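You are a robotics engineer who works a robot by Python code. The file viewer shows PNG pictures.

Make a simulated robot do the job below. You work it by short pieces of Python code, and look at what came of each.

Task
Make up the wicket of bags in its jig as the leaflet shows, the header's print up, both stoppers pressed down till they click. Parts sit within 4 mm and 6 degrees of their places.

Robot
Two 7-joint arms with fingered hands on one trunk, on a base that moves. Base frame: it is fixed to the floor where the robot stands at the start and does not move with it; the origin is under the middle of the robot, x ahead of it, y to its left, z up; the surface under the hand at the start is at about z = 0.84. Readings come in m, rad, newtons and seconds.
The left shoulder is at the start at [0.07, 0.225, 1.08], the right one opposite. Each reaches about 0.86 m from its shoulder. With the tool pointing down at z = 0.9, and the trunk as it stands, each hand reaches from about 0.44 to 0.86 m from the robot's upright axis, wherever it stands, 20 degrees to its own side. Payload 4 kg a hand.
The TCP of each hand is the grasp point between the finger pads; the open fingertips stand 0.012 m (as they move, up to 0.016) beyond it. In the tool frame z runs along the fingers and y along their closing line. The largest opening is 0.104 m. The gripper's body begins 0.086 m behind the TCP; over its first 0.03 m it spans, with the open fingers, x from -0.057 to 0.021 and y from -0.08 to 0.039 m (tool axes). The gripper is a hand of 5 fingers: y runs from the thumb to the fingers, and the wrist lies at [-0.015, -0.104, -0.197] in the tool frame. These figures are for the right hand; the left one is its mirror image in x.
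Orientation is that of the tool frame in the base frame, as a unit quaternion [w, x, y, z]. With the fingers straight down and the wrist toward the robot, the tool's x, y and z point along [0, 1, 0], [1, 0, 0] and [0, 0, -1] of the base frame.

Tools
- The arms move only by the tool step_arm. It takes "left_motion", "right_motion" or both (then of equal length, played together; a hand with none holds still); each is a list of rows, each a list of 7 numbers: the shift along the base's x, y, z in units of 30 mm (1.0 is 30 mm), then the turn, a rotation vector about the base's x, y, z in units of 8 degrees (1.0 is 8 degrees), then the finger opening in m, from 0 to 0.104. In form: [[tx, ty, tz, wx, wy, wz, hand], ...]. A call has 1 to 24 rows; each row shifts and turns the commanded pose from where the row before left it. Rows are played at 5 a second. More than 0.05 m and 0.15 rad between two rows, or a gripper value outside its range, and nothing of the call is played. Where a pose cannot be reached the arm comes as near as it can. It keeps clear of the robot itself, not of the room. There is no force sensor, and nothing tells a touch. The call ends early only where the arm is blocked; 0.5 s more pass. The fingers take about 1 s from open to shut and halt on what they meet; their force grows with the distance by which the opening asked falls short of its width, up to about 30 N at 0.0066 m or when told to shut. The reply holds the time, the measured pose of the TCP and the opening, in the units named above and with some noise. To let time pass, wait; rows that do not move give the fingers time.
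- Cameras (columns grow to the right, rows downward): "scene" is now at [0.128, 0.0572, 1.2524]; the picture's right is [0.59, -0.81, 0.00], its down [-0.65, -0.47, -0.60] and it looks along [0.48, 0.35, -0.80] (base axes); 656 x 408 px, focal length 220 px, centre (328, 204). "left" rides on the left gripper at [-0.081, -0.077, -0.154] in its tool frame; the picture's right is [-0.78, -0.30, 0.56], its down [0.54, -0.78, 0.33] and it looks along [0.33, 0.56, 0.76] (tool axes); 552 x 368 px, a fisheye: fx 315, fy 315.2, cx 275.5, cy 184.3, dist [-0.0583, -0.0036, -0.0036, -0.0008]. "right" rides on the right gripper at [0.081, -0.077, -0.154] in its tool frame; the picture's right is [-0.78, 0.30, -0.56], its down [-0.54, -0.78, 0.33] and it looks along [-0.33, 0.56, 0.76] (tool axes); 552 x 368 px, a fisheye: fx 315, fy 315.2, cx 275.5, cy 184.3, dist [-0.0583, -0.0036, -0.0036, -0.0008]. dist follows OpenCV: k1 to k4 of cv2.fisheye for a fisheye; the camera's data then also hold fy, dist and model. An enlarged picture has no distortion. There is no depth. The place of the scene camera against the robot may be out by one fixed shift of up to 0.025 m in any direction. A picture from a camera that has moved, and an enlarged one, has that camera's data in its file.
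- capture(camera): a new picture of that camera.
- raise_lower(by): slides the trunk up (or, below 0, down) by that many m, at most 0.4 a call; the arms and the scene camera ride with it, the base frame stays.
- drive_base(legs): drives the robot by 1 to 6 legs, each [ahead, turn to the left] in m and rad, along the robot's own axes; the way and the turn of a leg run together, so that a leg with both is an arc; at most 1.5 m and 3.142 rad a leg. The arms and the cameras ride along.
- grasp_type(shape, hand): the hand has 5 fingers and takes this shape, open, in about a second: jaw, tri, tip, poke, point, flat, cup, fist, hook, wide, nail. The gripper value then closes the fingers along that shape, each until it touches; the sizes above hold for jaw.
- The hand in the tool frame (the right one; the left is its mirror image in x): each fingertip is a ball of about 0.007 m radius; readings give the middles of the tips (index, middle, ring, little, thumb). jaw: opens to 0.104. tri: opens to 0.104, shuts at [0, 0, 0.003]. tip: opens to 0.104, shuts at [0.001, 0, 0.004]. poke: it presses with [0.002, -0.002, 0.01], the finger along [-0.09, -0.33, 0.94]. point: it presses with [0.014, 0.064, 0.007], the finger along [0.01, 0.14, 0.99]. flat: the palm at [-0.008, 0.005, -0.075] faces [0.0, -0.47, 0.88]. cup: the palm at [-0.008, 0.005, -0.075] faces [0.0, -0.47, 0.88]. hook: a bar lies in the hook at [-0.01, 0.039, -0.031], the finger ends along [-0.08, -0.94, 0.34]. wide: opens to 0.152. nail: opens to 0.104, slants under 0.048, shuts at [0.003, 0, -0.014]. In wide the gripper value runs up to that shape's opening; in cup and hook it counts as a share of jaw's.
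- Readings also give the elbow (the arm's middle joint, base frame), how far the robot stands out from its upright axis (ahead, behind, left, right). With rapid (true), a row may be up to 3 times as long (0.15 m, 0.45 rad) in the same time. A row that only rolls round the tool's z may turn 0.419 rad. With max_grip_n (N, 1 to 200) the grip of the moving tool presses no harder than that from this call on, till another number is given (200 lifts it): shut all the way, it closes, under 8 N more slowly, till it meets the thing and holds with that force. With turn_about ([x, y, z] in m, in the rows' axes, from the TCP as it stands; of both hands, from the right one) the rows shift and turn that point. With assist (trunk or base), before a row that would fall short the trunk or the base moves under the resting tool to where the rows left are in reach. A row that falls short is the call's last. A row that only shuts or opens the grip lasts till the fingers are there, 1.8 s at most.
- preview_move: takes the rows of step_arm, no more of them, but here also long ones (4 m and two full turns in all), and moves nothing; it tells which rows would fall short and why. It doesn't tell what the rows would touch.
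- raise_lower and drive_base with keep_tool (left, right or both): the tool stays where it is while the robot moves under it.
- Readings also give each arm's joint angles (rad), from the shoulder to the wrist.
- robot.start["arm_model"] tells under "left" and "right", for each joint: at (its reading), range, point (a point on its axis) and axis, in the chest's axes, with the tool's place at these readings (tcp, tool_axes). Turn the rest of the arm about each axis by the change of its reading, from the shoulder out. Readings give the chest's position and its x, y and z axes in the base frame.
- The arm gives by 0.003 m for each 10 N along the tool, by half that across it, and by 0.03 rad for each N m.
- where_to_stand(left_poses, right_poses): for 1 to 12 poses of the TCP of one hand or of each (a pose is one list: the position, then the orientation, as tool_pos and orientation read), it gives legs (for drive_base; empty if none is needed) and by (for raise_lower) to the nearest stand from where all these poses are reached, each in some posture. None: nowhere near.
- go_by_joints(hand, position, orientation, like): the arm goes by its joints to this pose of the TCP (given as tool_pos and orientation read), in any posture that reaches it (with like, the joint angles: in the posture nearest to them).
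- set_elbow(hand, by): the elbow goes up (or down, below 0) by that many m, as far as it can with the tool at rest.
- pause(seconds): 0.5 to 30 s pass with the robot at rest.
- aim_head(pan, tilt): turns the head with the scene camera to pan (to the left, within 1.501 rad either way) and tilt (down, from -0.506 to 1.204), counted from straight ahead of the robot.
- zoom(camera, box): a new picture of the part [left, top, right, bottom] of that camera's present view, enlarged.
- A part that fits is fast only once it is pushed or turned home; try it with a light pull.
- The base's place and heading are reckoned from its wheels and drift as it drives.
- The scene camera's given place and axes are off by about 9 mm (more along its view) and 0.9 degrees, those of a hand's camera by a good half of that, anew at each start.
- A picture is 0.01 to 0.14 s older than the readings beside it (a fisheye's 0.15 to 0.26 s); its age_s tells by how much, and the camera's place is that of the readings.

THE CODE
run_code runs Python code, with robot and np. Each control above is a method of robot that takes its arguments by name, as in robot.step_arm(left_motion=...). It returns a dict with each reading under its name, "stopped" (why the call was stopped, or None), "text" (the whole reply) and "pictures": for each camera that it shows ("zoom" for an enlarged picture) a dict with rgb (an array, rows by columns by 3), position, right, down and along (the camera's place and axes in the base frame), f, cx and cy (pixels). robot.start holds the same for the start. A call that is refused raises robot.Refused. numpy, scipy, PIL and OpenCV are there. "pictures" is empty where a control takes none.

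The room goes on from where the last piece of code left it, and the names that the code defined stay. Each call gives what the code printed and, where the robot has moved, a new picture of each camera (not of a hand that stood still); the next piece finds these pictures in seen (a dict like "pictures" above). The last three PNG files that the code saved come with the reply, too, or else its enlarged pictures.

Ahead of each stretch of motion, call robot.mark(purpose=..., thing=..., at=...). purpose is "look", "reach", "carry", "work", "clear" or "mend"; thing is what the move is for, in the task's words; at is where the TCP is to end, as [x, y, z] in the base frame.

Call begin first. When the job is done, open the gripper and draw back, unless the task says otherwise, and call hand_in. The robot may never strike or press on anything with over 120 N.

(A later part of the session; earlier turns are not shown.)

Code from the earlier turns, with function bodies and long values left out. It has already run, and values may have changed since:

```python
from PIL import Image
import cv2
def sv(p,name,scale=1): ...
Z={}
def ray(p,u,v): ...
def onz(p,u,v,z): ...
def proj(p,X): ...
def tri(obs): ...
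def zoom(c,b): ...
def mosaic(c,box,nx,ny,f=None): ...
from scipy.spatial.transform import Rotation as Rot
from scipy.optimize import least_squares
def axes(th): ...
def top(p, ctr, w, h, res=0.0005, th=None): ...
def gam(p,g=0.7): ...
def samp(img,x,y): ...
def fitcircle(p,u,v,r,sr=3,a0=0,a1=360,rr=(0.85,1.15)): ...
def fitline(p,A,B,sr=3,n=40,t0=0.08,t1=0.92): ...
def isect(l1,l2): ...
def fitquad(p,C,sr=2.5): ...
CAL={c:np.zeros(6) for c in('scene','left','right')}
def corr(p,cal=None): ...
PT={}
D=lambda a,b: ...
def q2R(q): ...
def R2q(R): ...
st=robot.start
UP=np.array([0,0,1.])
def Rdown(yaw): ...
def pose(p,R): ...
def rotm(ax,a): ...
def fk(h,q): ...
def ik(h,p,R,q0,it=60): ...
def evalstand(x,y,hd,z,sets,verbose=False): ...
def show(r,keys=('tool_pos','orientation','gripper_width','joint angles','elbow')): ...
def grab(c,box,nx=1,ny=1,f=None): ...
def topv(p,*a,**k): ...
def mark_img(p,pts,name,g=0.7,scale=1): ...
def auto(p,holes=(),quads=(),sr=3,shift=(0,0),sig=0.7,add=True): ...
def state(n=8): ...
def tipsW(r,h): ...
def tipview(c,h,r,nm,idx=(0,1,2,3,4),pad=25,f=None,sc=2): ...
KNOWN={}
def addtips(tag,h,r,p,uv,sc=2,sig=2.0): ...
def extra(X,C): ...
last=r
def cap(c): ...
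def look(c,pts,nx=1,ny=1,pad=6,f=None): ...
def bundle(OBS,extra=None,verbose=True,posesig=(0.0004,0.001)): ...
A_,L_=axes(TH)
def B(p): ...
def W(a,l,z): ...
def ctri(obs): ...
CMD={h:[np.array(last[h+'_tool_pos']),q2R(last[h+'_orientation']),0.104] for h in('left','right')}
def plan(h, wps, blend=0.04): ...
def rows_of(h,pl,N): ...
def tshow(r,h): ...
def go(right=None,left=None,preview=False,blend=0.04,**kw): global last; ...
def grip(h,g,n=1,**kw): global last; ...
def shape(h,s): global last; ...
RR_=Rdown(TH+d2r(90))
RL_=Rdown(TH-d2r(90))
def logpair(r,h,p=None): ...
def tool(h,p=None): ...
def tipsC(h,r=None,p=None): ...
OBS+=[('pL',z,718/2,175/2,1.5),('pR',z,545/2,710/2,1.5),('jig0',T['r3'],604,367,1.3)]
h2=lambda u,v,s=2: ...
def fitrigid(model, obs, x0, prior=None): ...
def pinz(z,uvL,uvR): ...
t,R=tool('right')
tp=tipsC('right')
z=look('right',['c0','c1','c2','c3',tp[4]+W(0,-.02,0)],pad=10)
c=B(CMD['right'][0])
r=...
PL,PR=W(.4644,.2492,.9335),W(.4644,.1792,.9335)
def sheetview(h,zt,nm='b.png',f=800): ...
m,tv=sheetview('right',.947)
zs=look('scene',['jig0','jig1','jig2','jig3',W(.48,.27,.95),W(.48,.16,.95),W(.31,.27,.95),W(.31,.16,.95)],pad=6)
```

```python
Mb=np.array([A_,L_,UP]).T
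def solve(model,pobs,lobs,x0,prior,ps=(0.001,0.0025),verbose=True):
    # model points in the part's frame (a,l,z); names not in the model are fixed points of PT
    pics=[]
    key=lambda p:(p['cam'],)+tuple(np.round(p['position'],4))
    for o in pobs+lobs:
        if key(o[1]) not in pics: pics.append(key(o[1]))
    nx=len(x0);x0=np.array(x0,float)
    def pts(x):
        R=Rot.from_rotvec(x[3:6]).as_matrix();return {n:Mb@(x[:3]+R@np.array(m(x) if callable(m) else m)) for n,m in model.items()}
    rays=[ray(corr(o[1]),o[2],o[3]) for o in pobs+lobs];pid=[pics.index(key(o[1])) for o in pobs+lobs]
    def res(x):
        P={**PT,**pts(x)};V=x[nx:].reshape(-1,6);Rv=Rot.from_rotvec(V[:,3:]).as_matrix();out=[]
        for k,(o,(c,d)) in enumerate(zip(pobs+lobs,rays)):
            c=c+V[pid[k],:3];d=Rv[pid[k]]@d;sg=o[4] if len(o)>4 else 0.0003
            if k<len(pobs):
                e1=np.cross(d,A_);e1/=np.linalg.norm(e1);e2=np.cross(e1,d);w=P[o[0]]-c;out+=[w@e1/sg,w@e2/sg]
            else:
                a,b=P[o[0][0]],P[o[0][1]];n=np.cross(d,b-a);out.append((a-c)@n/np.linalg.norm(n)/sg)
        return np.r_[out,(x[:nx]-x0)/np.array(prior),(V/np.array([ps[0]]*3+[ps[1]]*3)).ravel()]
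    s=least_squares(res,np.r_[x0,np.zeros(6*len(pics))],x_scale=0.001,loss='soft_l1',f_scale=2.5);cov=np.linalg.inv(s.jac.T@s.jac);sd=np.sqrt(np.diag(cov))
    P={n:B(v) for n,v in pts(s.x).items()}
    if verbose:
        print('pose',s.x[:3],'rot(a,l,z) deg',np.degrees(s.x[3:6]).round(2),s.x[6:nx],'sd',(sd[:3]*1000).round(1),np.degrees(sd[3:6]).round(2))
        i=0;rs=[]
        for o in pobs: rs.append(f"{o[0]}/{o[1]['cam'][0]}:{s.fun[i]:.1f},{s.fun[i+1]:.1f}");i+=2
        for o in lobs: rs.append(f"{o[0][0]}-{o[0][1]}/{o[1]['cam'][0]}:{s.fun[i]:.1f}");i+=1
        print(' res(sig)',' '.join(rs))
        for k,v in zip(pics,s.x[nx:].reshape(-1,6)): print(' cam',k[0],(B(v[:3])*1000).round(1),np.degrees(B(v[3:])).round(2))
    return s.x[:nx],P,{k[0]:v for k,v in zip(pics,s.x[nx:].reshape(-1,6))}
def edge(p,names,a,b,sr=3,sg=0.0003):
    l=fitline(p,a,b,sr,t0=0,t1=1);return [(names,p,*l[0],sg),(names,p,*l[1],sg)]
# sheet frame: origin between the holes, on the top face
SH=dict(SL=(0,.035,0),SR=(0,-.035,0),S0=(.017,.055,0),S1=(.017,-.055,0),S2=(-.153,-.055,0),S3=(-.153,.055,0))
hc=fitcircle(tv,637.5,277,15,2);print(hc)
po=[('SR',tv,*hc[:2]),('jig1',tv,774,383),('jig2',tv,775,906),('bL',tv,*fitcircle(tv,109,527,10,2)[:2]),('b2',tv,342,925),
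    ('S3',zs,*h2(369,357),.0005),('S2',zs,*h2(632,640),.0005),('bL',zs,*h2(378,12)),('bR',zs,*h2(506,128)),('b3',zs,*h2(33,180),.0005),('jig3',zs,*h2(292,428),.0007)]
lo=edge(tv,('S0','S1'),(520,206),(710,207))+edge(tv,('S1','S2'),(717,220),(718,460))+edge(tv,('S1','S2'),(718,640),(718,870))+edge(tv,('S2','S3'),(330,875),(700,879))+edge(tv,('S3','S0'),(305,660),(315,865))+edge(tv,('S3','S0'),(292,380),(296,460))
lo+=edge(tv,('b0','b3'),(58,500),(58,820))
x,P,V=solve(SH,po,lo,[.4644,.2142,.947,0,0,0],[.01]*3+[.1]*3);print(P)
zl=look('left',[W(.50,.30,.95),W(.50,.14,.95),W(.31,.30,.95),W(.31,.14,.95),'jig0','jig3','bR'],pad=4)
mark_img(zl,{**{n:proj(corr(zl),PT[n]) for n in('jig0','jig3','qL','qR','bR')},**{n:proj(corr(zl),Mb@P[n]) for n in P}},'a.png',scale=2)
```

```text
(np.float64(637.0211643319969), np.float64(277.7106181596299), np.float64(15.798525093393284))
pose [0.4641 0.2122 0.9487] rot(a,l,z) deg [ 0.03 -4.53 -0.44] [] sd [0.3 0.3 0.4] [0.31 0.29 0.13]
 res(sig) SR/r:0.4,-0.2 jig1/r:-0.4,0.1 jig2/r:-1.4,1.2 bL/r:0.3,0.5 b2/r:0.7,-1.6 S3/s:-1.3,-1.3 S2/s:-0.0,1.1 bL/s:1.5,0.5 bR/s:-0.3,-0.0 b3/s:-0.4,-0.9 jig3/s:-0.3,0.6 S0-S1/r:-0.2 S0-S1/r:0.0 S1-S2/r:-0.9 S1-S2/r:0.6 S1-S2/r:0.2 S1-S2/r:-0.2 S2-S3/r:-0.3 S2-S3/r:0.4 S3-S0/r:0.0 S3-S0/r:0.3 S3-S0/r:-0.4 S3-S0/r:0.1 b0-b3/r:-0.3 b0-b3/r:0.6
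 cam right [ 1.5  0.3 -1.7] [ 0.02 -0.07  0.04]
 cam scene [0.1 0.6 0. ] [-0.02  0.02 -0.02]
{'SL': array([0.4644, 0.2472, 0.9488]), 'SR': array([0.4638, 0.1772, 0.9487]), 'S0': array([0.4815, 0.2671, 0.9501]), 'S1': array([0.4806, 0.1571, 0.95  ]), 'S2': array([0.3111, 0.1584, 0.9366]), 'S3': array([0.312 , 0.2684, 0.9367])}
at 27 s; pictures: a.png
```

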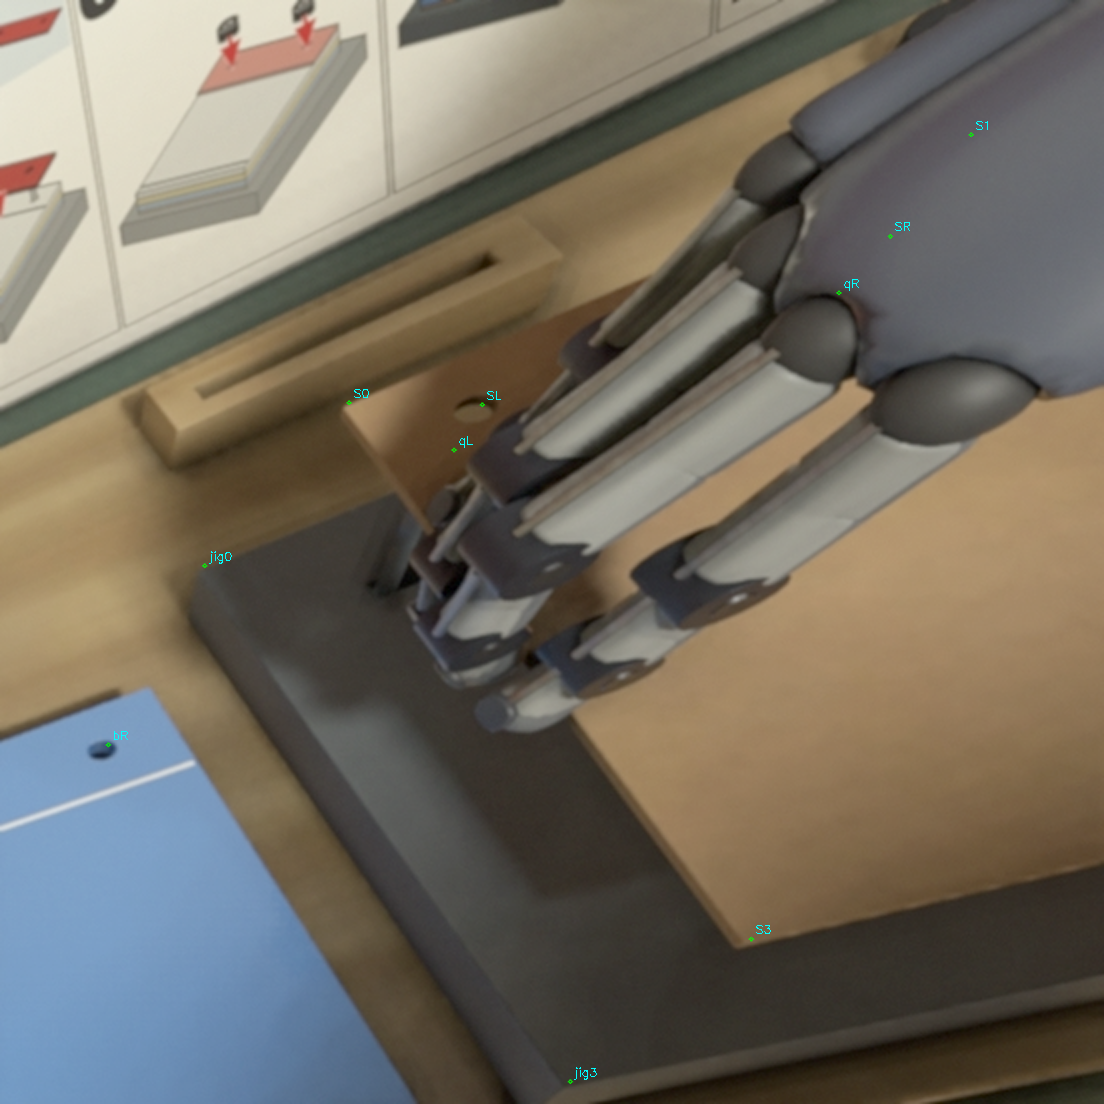

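```python
def align(h,x,dz,target=(.4644,.2142),pitch=0,roll=0):
    # new commanded pose that takes the part's origin (x[:3]) over the target, yaw 0, and dz lower
    Rc=rotm(UP,-x[5])@rotm(L_,pitch)@rotm(A_,roll);o=Mb@x[:3];o2=W(target[0],target[1],x[2]+dz)
    return o2+Rc@(CMD[h][0]-o),Rc@CMD[h][1]
p1,R1=align('right',x,-0.006);p2,_=align('right',x,-0.021)
r=go(right=[(p1,R1,None,0.006),(p2,None,None,0.005)],blend=0.002)
t,R=tool('right')
z=look('right',[PR+W(.025,-.03,0),PR+W(-.03,.03,0),PR+W(.025,.03,0),PR+W(-.03,-.03,0)],pad=5);mark_img(z,{'q':proj(corr(z),PR)},'b.png',scale=1.5)
zl=look('left',[PL+W(.03,-.03,0),PL+W(-.03,.03,-.05),PL+W(.03,.03,0),PL+W(-.03,-.03,0)],pad=4);mark_img(zl,{'q':proj(corr(zl),PL)},'a.png',scale=1.5)
```

```text
5 rows, t 28.4 chest [-0.0003, 0.0005, 1.2794]
right TCP [0.387  0.2147 0.9229] err mm [-0.3 -1.5 -1.1] rot err deg [0.01 0.11 0.11] open 0.0988 q [1.204, 0.304, -1.644, 1.74, 1.061, -0.819, 0.22]
at 28 s; pictures: scene, right, b.png, a.png
```

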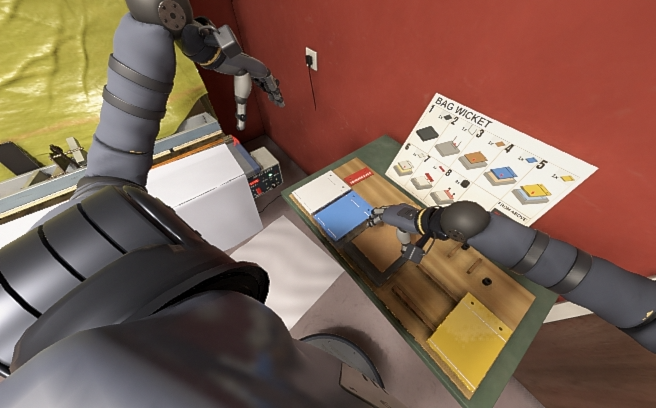

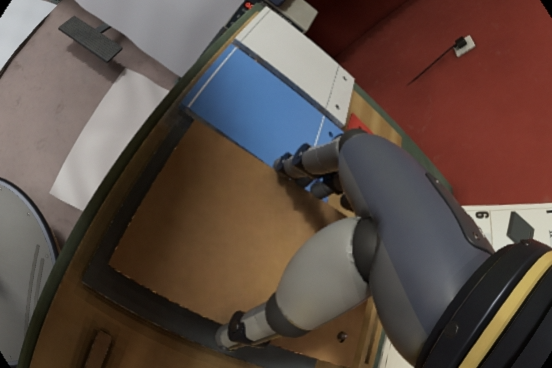

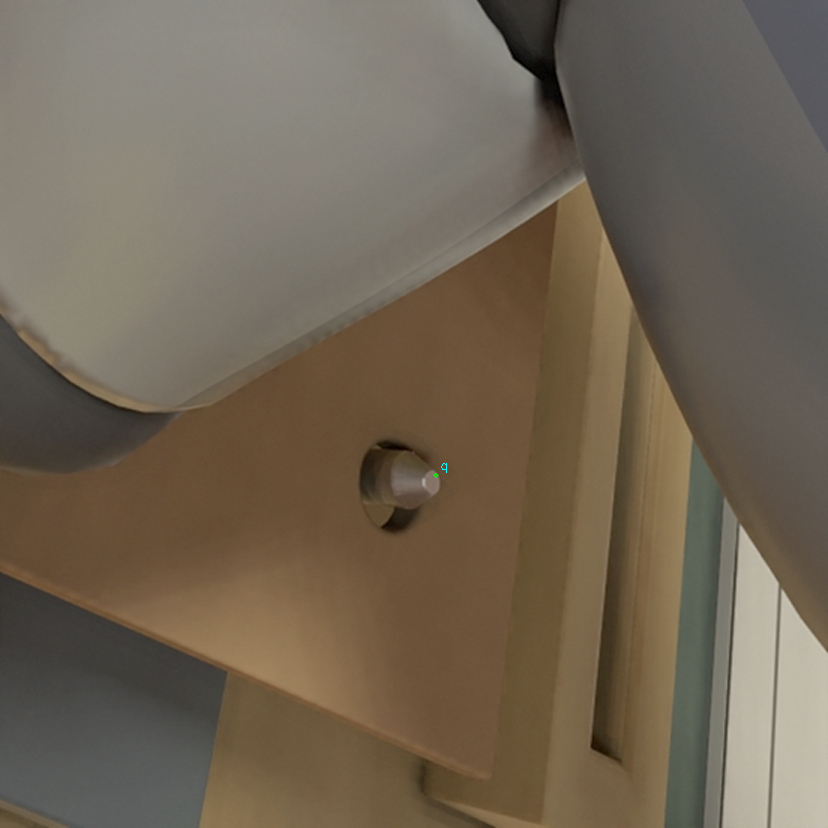

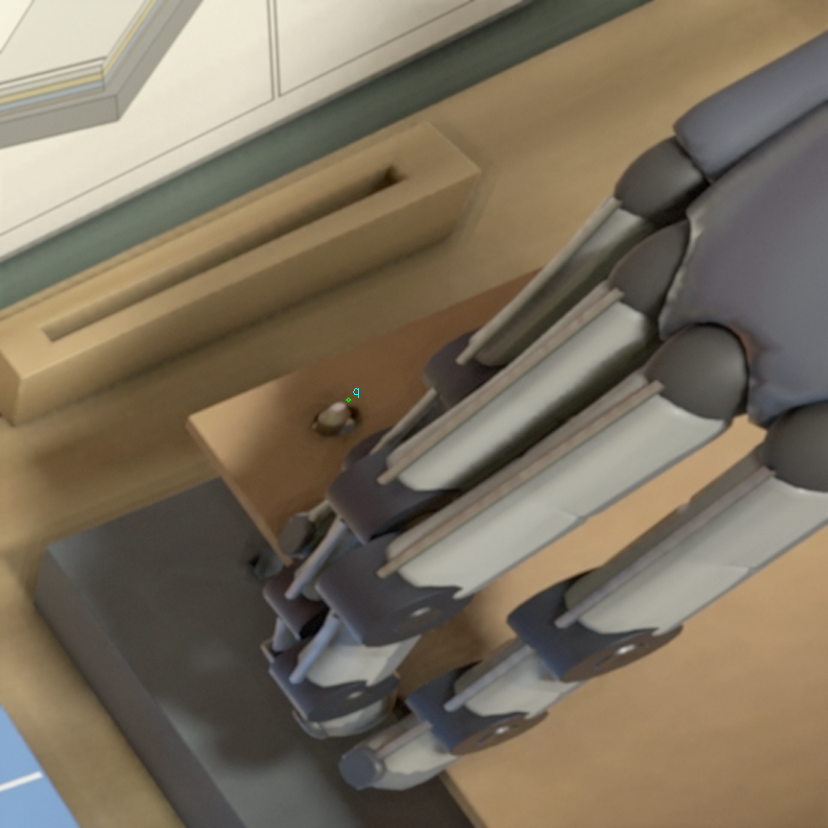

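```python
c=B(CMD['right'][0])
r=go(right=[(W(c[0],c[1]-.0003,.887),None,None,0.009)])
robot.mark(purpose='clear',thing='backing card',at=W(c[0],c[1],.96).tolist())
r=grip('right',0.122)
print(go(left=[(W(.37,.3635,.97),RL_,0.104)],preview=True))
```

```text
5 rows, t 29.6 chest [-0.0001, 0.0005, 1.2793]
right TCP [0.3878 0.2151 0.8885] err mm [ 0.5 -0.8  1.5] rot err deg [0.01 0.11 0.11] open 0.0991 q [1.143, 0.291, -1.67, 1.677, 1.019, -0.764, 0.19]
stopped None
right TCP [0.3878 0.2151 0.8888] err mm [ 0.5 -0.8  1.8] rot err deg [0.01 0.11 0.11] open 0.1234 q [1.143, 0.291, -1.67, 1.677, 1.018, -0.764, 0.192]
  tips [[0.006, 0.0669, -0.0036], [-0.0116, 0.0688, -0.0004], [-0.0279, 0.0687, -0.0044], [-0.0431, 0.0641, -0.0249], [0.0022, -0.0695, -0.0039]]
17 rows: every row is in reach
left fingertips at the last pose, as now bent (base frame): [[0.302, 0.367, 0.968], [0.319, 0.369, 0.967], [0.336, 0.371, 0.971], [0.35, 0.377, 0.99], [0.286, 0.483, 0.969]]
every row is in reach
left fingertips at the last pose, as now bent (base frame): [[0.302, 0.367, 0.968], [0.319, 0.369, 0.967], [0.336, 0.371, 0.971], [0.35, 0.377, 0.99], [0.286, 0.483, 0.969]]
at 31 s; pictures: scene, right
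```

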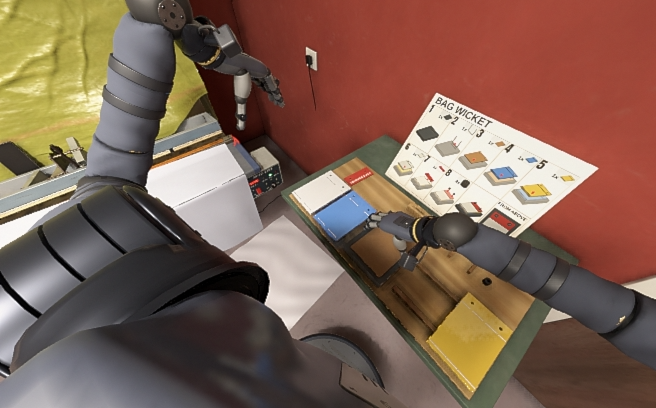

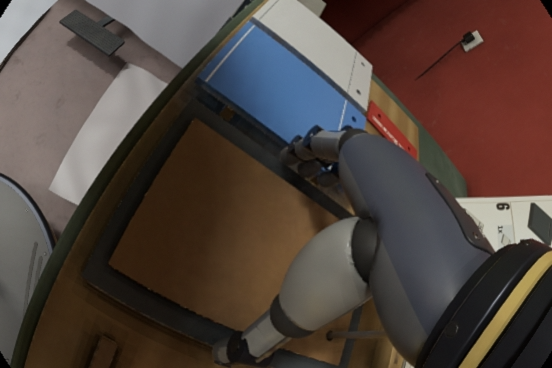

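```python
robot.mark(purpose='reach',thing='blue bags',at=W(.372,.3635,.868).tolist())
r=shape('left','wide')
c=B(CMD['right'][0])
r=go(right=[(W(c[0],c[1],.975),None,0.122,0.03),(W(.374,-.0603,.96),RR_,0.13)],
     left=[(W(.365,.40,1.0),RL_,0.125),(W(.372,.3645,.94),RL_,0.113),(W(.372,.3620,.888),RL_,0.113,0.02)],blend=0.035)
print(r['left_fingertips']);tp=tipsC('left');print([B(x) for x in tp])
z=look('left',['b0','b1','b2','b3',tp[4]+W(0,.02,0)],pad=10)
mark_img(z,{**{n:proj(corr(z),PT[n]) for n in('b0','b1','b2','b3','bL','w1','w2')},**{f't{i}':proj(corr(z),tp[i]) for i in range(5)}},'b.png',scale=2)
zs=look('scene',['jig0','jig1','jig2','jig3','b0','b3','qL','qR'],pad=8)
mark_img(zs,{**{n:proj(corr(zs),PT[n]) for n in('jig0','jig1','jig2','jig3','qL','qR')},**{f't{i}':proj(corr(zs),tp[i]) for i in range(5)}},'c.png',scale=2)
```

```text
left TCP [0.2617 0.5533 1.1656] err mm [1.1 0.6 0.2] rot err deg [0. 0. 0.] open 0.1485 q [0.023, 1.075, 0.696, 2.121, 1.234, -1.784, 0.204]
  tips [[-0.0056, 0.082, -0.0129], [0.0116, 0.0798, -0.0098], [0.0277, 0.0814, -0.015], [0.0454, 0.0751, -0.0351], [0.0001, -0.0827, -0.0148]]
21 rows, t 36.6 chest [-0.0012, -0.0007, 1.2776]
right TCP [ 0.3744 -0.0611  0.9606] err mm [ 0.4 -0.8  0.6] rot err deg [ 0.23 -0.02 -0.03] open 0.1288 q [1.218, 1.239, -1.662, 2.332, 1.337, -0.71, -0.241]
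left TCP [0.3726 0.3606 0.8877] err mm [ 0.6 -1.4 -0.3] rot err deg [-0.1   0.12  0.2 ] open 0.1132 q [0.478, 0.735, -0.496, 1.559, 1.489, -1.611, -1.431]
[[-0.0058, 0.0627, 0.0001], [0.0116, 0.064, 0.0008], [0.0271, 0.0642, -0.0038], [0.0434, 0.0611, -0.0219], [-0.0002, -0.0635, -0.0009]]
[array([0.3672, 0.2978, 0.8883]), array([0.3846, 0.2966, 0.8876]), array([0.4001, 0.2965, 0.8922]), array([0.4164, 0.2997, 0.9102]), array([0.3721, 0.424 , 0.8892])]
at 37 s; pictures: scene, right, left, b.png, c.png
```

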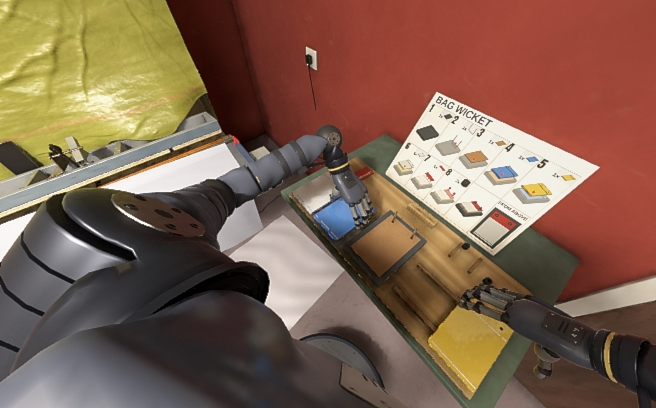

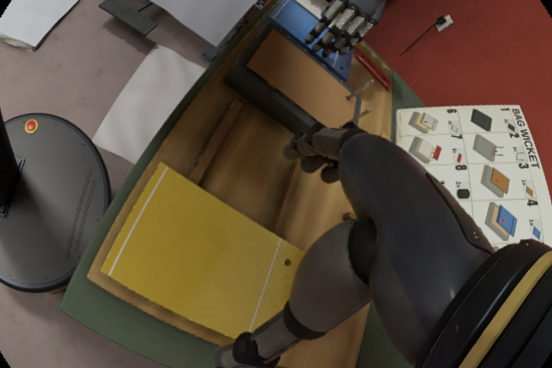

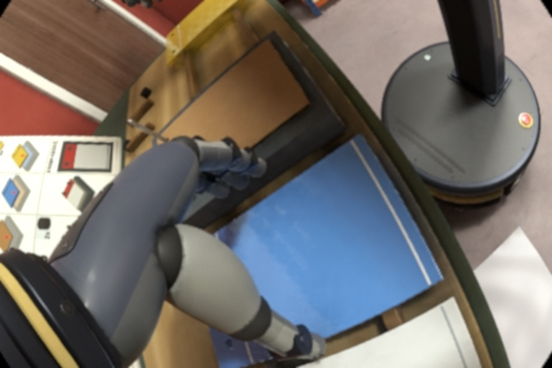

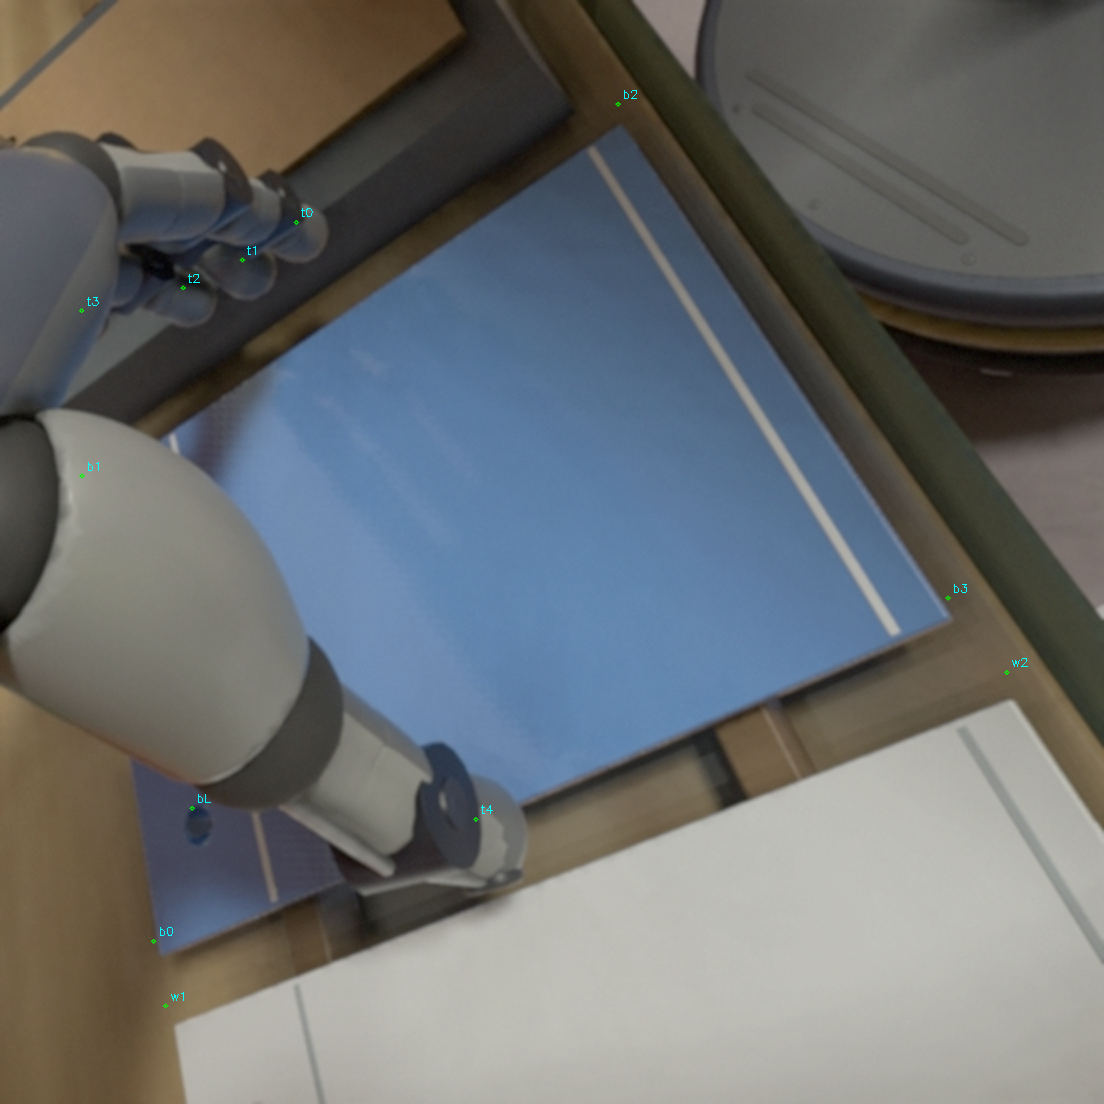

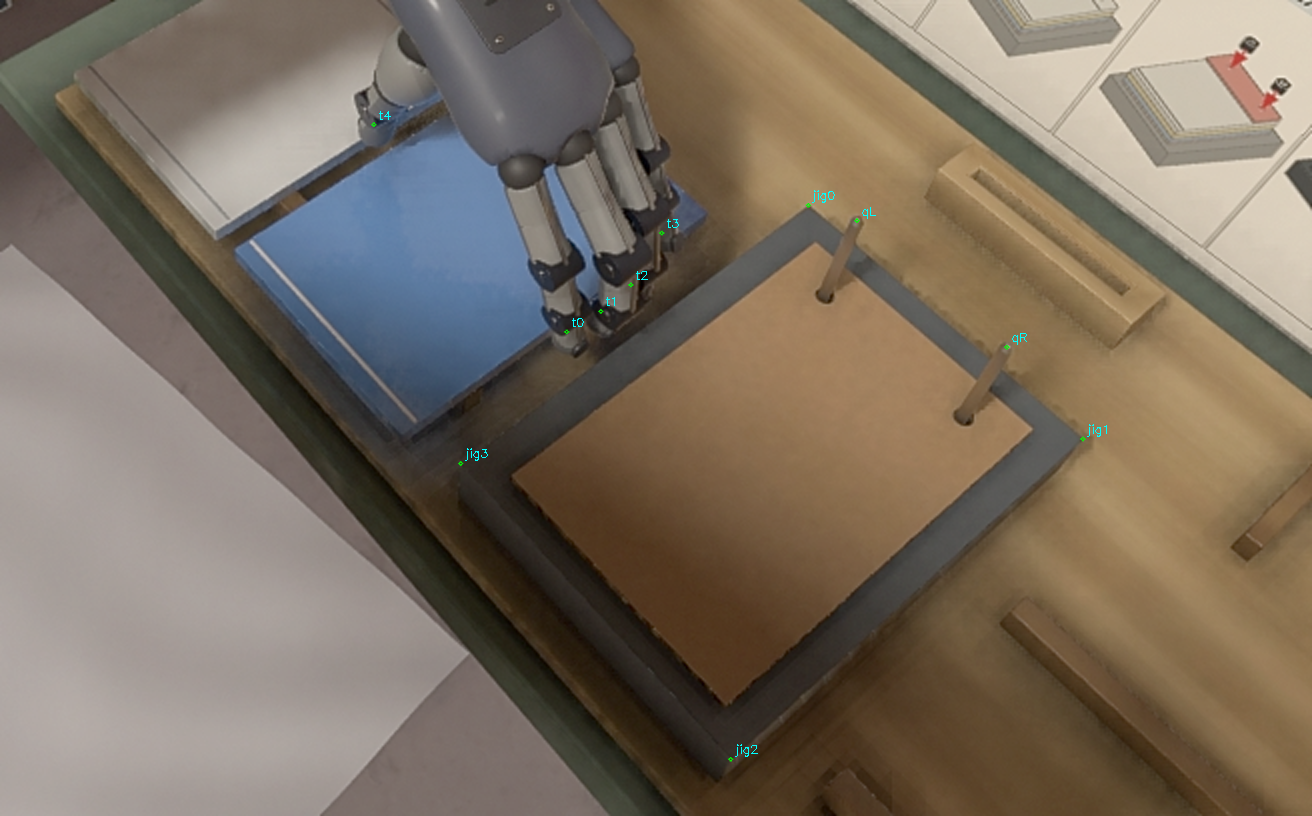

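```python
import inspect
OWN=[]  # hand, picture, u, v, tip in tool frame
def own(h,p,r,uv,sc=2):
    for i,(u,v) in uv.items(): OWN.append((h,p,*h2(u,v,sc),np.array(r[h+'_fingertips'][i])))
r0={'left_fingertips':st['left_fingertips'],'right_fingertips':st['right_fingertips']}
own('left',Z['tl'],r0,{0:(622,143),1:(551,199),2:(463,239),4:(865,940)})
own('right',Z['tr'],r0,{0:(471,113),1:(546,169),2:(634,208),4:(225,895)})
own('left',z,last,{0:(297,231),1:(244,268),2:(185,295),4:(474,830)})
OBS=[o for o in OBS if not(o[0] in KNOWN and o[1]['cam']!='scene')]
KS=0.0015
def ownres(C):
    out=[]
    for h,p,u,v,f in OWN:
        c=corr(p,C);t,R=tool(h,p);X=t+R@f;d=(X-c['position'])@c['along'];out+=list((proj(c,X)-[u,v])*d/c['f']/0.0006)
    return np.array(out)
def extra(X,C):
    out=[(X[n]-KNOWN[n])/KS for n in KNOWN if n in X]+[ownres(C)]
    for s in 'cbyw':
        if s+'L' in X: out.append([(np.linalg.norm(X[s+'L']-X[s+'R'])-0.07)/0.0003,(np.linalg.norm(X[s+'1']-X[s+'2'])-0.17)/0.0004])
    return np.concatenate(out)
print('own before mm',(ownres(CAL)*.6).round(1))
for n,uv in dict(b0=(162,953),b2=(624,123),b3=(949,617),bL=(198,826),w1=(174,1024),w2=(1012,699)).items(): OBS.append((n,z,*h2(*uv),1.0))
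zL4=z
PT0={k:v.copy() for k,v in PT.items()}
SD,VV=bundle(OBS,extra,posesig=(0.001,0.002))
print('own after mm',(ownres(CAL)*.6).round(1))
for k,v in VV.items(): print(k,(v[:3]*1000).round(1),np.degrees(v[3:]).round(2))
for n in('b0','b3','w1','w2','sl0','sl2','y0','hN','st1'): print(n,B(PT[n]),(1000*B(PT[n]-PT0[n])).round(1))
```

```text
own before mm [-0.1 -0.9 -0.  -1.3 -0.6 -1.9 -0.6 -2.3 -0.5  0.5  0.1 -0.6  0.6  0.8  1.  -0.6 -0.3 -2.1 -0.5 -2.  -0.6 -1.9  0.2 -1.8]
rms 0.6332474381098825 G [-0.0001 -0.0001 -0.0022 -0.0011 -0.0034  0.    ]
scene [-0.0174  0.01    0.0073  0.0004  0.0071 -0.0043] sd [0.0017 0.0014 0.0011 0.0016 0.002  0.0019]
left [-0.0002 -0.0043 -0.0012 -0.0006 -0.0014  0.0069] sd [0.0005 0.0005 0.0006 0.0021 0.0019 0.0017]
right [ 0.0055 -0.0013 -0.0013  0.0023  0.0049  0.0011] sd [0.0005 0.0005 0.0007 0.0019 0.0018 0.0018]
  bad y2 scene [ 0.2 -4.1]
  bad y3 scene [ 1.7 -4. ]
own after mm [ 0.2  0.8  0.3  0.4 -0.3 -0.2 -0.2 -0.5 -0.8  0.3 -0.1 -0.7  0.5  0.7  0.5 -0.1  0.1 -0.5 -0.2 -0.3 -0.2 -0.2  0.5  0. ]
('scene', 0.128, 0.0572, 1.2524) [0.1 0.  0. ] [-0.01  0.01 -0.04]
('left', 0.3224, 0.3807, 1.3204) [-0.  1. -0.] [-0.04  0.04  0.02]
('right', 0.3621, 0.1212, 1.32) [ 0.6 -0.6 -0.2] [0.02 0.02 0.03]
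('scene', 0.1279, 0.0572, 1.4506) [-0.1 -0.  -0. ] [-0.01  0.02 -0.03]
('scene', 0.0907, 0.1069, 1.4505) [-0.1  0.   0.1] [ 0.02 -0.02  0.06]
('right', 0.2739, 0.2676, 1.3211) [-0.6 -0.5  0.1] [-0.01 -0.   -0.06]
('left', 0.1217, 0.4828, 1.3211) [0.3 0.6 0.3] [-0.06 -0.01  0.02]
('right', 0.4589, 0.2244, 1.0686) [ 0.3  0.4 -0.1] [0.04 0.02 0.05]
('left', 0.2053, 0.4838, 1.0424) [-1.  -1.  -0.8] [ 0.05 -0.04  0.03]
b0 [0.4646 0.4205 0.87  ] [ 0.8  0.4 -0.6]
b3 [0.2949 0.4202 0.87  ] [ 0.9  0.2 -0.5]
w1 [0.464  0.4324 0.87  ] [ 1.   0.8 -0.8]
w2 [0.2939 0.4323 0.8701] [ 1.   0.8 -0.8]
sl0 [0.4685 0.253  0.8756] [ 1.   0.5 -0.6]
sl2 [0.4622 0.1764 0.8756] [ 0.9  0.5 -0.6]
y0 [ 0.4664 -0.0043  0.8699] [ 0.9  0.4 -0.7]
hN [0.5044 0.477  0.8519] [ 1.   0.7 -0.7]
st1 [0.5865 0.0675 0.8608] [ 1.   0.5 -0.7]
at 37 s; pictures: none, as the robot has not moved
```

```python
sc_=B(sum(PT['sl'+str(i)] for i in range(4))/4);PA,PLc=sc_[0],sc_[1];JZ=sc_[2];print(sc_)
PL,PR=W(PA,PLc+.035,JZ+.0572),W(PA,PLc-.035,JZ+.0572);PT['qL']=PL;PT['qR']=PR
def truetool(h,p,v):
    t,R=tool(h,p);Rv=Rot.from_rotvec(v[3:]).as_matrix();return p['position']+v[:3]+Rv@(t-p['position']),Rv@R
def resect(h,pobs,lobs=[]):
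    x,P,V=solve({'_':(0,0,0)},pobs,lobs,[0]*6,[1]*6,verbose=False)
    p=[o[1] for o in pobs+lobs if o[1]['cam']==h][0];t,R=truetool(h,p,V[h])
    print('cam delta',(1000*B(V[h][:3])).round(1),np.degrees(B(V[h][3:])).round(2),'true TCP',B(t),'minus commanded mm',(1000*B(t-CMD[h][0])).round(1),'rot',np.degrees(B(Rot.from_matrix(R@CMD[h][1].T).as_rotvec())).round(2))
    return t,R
t,R=resect('left',[(n,z,*h2(*uv)) for n,uv in dict(b0=(162,953),b2=(624,123),b3=(949,617),bL=(198,826),w1=(174,1024),w2=(1012,699)).items()])
print([B(t+R@np.array(f)) for f in last['left_fingertips']])
```

```text
[0.4654 0.2147 0.8756]
cam delta [ 0.  -0.6  1.5] [-0.08 -0.04 -0.03] true TCP [0.3727 0.3597 0.89  ] minus commanded mm [ 0.7 -2.3  2. ] rot [-0.16  0.07  0.27]
[array([0.3672, 0.297 , 0.8901]), array([0.3846, 0.2958, 0.8894]), array([0.4001, 0.2956, 0.894 ]), array([0.4164, 0.2989, 0.912 ]), array([0.3722, 0.4232, 0.8908])]
at 37 s; pictures: none, as the robot has not moved
```

```python
tp=[t+R@np.array(f) for f in last['left_fingertips']]
def tipimg(c,pts,names,nm,pad=6,sc=2):
    z=look(c,list(pts)+list(names),pad=pad);cz=corr(z)
    im=cv2.resize(gam(z,.6)['rgb'],None,fx=sc,fy=sc,interpolation=cv2.INTER_CUBIC)
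    for x in pts:
        u=sc*(proj(cz,x)+.5)-.5;cv2.circle(im,(int(u[0]),int(u[1])),int(sc*z['f']*0.007/((x-z['position'])@z['along'])),(0,255,0),1,cv2.LINE_AA)
    for n in names:
        u=sc*(proj(cz,PT[n])+.5)-.5;cv2.circle(im,(int(u[0]),int(u[1])),2,(0,255,0),1);cv2.putText(im,n,(int(u[0])+5,int(u[1])-5),0,.4,(0,255,255))
    Image.fromarray(im).save(nm);return z
zs=tipimg('scene',tp,['b1','b2','b3','w2'],'a.png',pad=3)
zr=tipimg('right',tp,['b1','b2','jig3','qL','qR'],'b.png',pad=5)
```

```text
at 37 s; pictures: a.png, b.png
```

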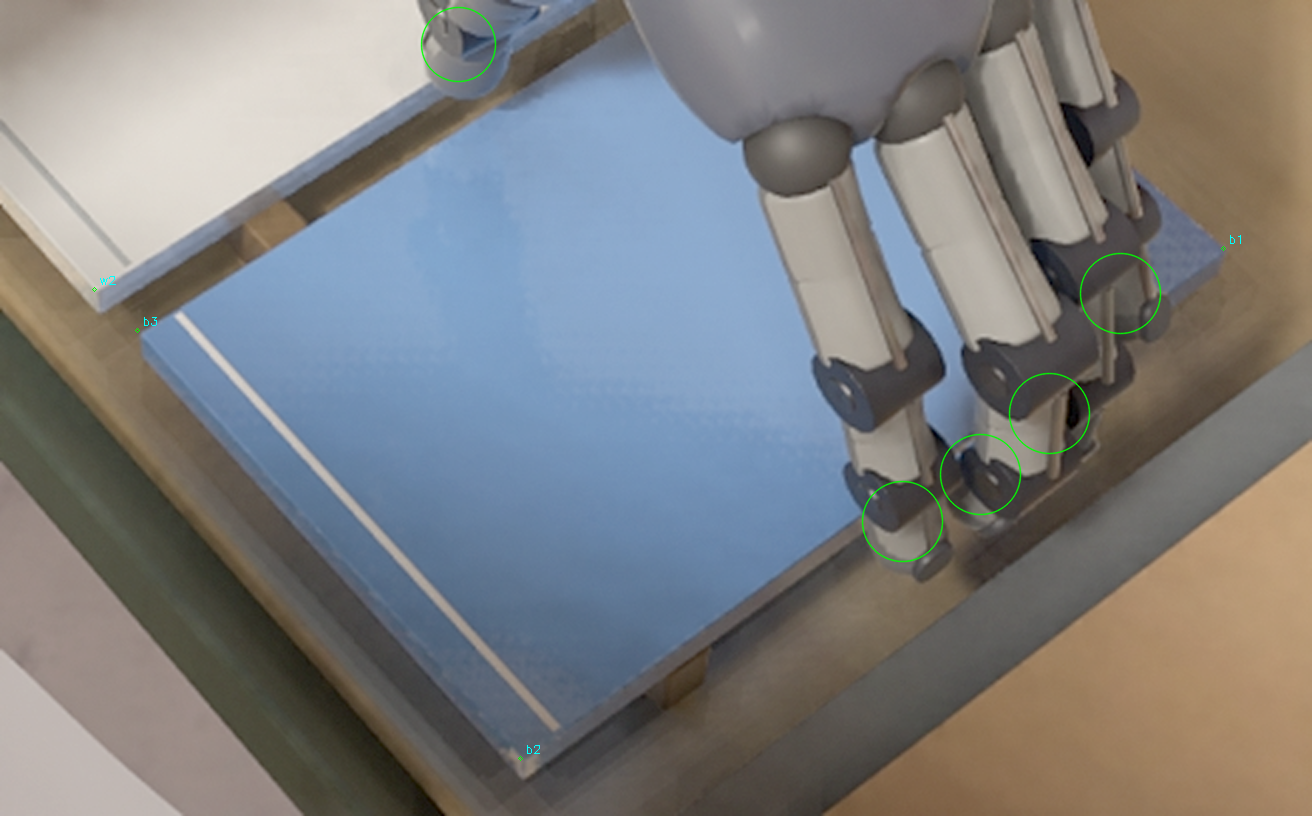

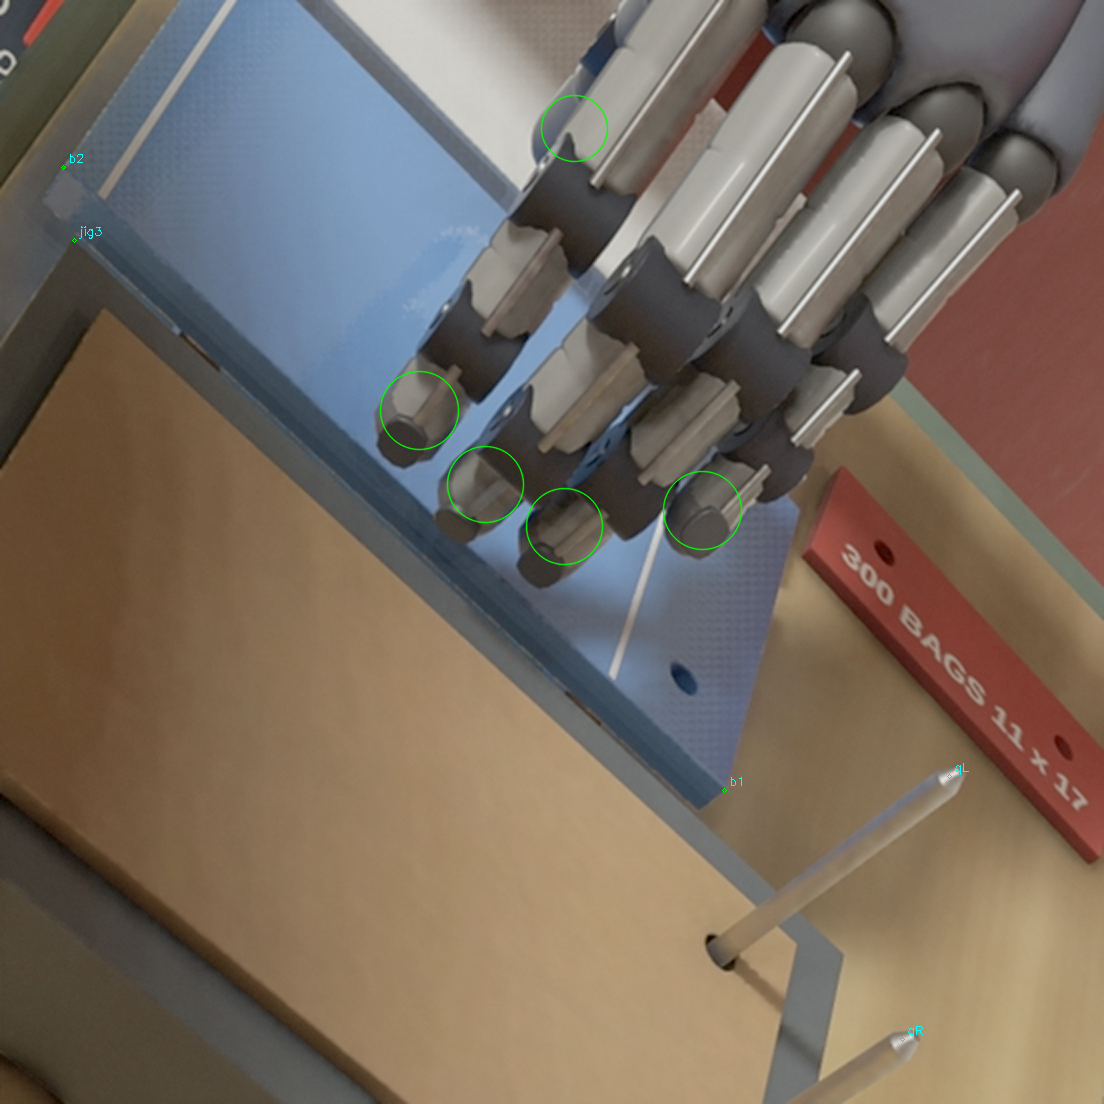

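```python
CAL['left'][:3]+=-0.0017*np.array([0,0.183,0.983])
r=go(left=[(W(.373,.3630,.878),None,None,0.008),(W(.373,.3628,.8745),None,None,0.003),(W(.373,.3612,.8728),None,None,0.002),(W(.373,.3604,.870),None,None,0.002),(W(.373,.3604,.8655),None,None,0.003)],blend=0.001)
print(r['left_fingertips'])
def bagview(h,s,extra_=(),nm='b.png'):
    tp=tipsC(h);z=look(h,[s+str(i) for i in range(4)]+[tp[4]+W(0,.02 if h=='left' else -.02,0)],pad=14)
    mark_img(z,{**{n:proj(corr(z),PT[n]) for n in [s+str(i) for i in range(4)]+list(extra_)},**{f't{i}':proj(corr(z),tp[i]) for i in range(5)}},nm,scale=2);return z
z=bagview('left','b',['w1','w2'])
```

```text
7 rows, t 38.4 chest [-0.0009, 0.0006, 1.2777]
left TCP [0.3732 0.3595 0.8674] err mm [ 0.2 -0.9  1.9] rot err deg [-0.58 -0.06 -0.03] open 0.1113 q [0.468, 0.712, -0.508, 1.506, 1.473, -1.583, -1.484]
[[-0.0058, 0.0627, 0.0001], [0.0108, 0.0632, 0.0019], [0.0271, 0.0642, -0.0038], [0.0434, 0.0611, -0.0219], [0.0, -0.0644, -0.0003]]
at 38 s; pictures: scene, left, b.png
```

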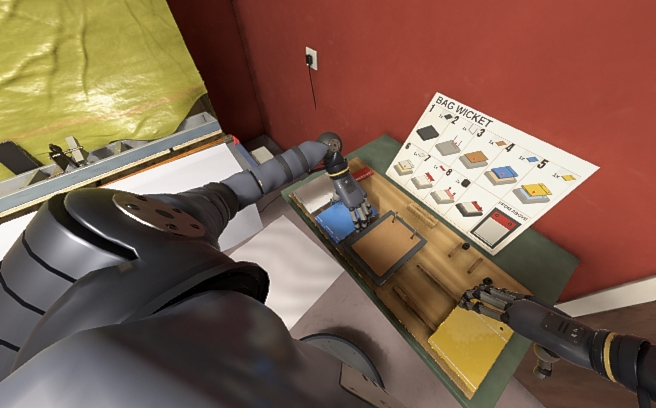

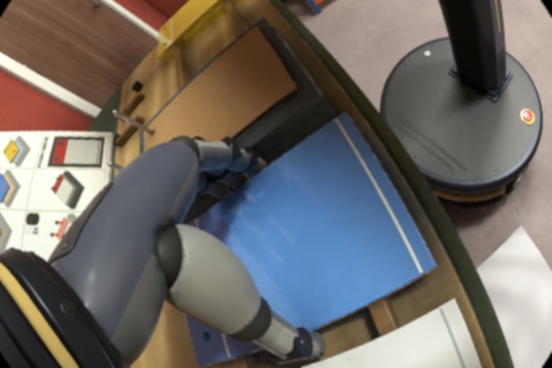

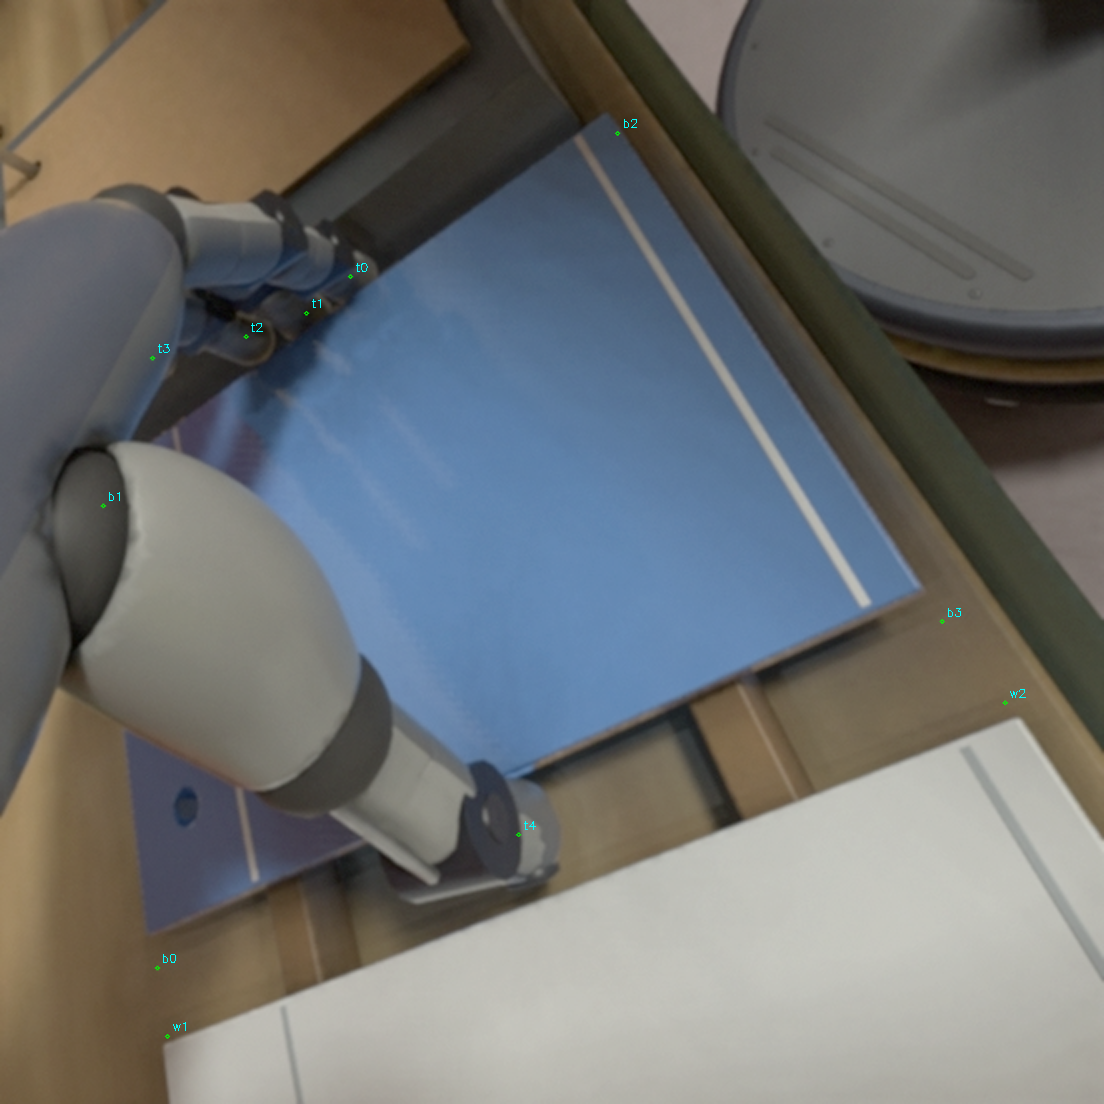

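```python
r=grip('left',0.09,max_grip_n=14)
assert r['left_gripper_width']>0.1
robot.mark(purpose='carry',thing='blue bags',at=W(.3835,.2147,.888).tolist())
c=B(CMD['left'][0])
r=go(left=[(W(c[0],c[1],.957),None,None,0.022),(W(.391,.2162,.957),None,None,0.035),(W(.391,.2162,.944),None,None,0.01)],blend=0.03)
print(r['left_fingertips'])
m,tv=sheetview('left',.949)
mark_img(tv,{n:proj(corr(tv),PT[n]) for n in('jig0','jig1','jig2','jig3','qL','qR','y0','y3')},'a.png',g=0.7)
zr=look('right',[W(.485,.275,.95),W(.485,.155,.95),W(.31,.275,.95),W(.31,.155,.95),'jig2','jig3'],pad=6)
mark_img(zr,{n:proj(corr(zr),PT[n]) for n in('jig0','jig1','jig2','jig3','qL','qR')},'b.png',scale=2)
zs=look('scene',['jig0','jig1','jig2','jig3',W(.48,.27,.95),W(.48,.16,.95),W(.31,.27,.95),W(.31,.16,.95)],pad=6)
mark_img(zs,{n:proj(corr(zs),PT[n]) for n in('jig0','jig1','jig2','jig3','qL','qR')},'c.png',scale=2)
```

```text
stopped None
left TCP [0.3732 0.3592 0.8676] err mm [ 0.2 -1.2  2.1] rot err deg [-0.24 -0.09 -0.14] open 0.1012 q [0.468, 0.714, -0.51, 1.511, 1.47, -1.585, -1.48]
  tips [[-0.0053, 0.062, 0.002], [0.011, 0.0609, 0.0023], [0.0272, 0.0616, -0.0012], [0.0426, 0.0561, -0.0192], [-0.0007, -0.0606, 0.0012]]
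11 rows, t 42.1 chest [0.0015, 0.0005, 1.2768]
left TCP [0.3917 0.2147 0.9449] err mm [ 0.7 -1.5  0.9] rot err deg [-0.1   0.12 -0.26] open 0.1081 q [0.59, 0.532, -0.635, 1.798, 1.377, -1.613, -1.009]
[[-0.0053, 0.062, 0.002], [0.011, 0.0609, 0.0023], [0.0272, 0.0616, -0.0012], [0.0426, 0.0561, -0.0192], [-0.0007, -0.0606, 0.0012]]
at 42 s; pictures: scene, left, a.png, b.png, c.png
```

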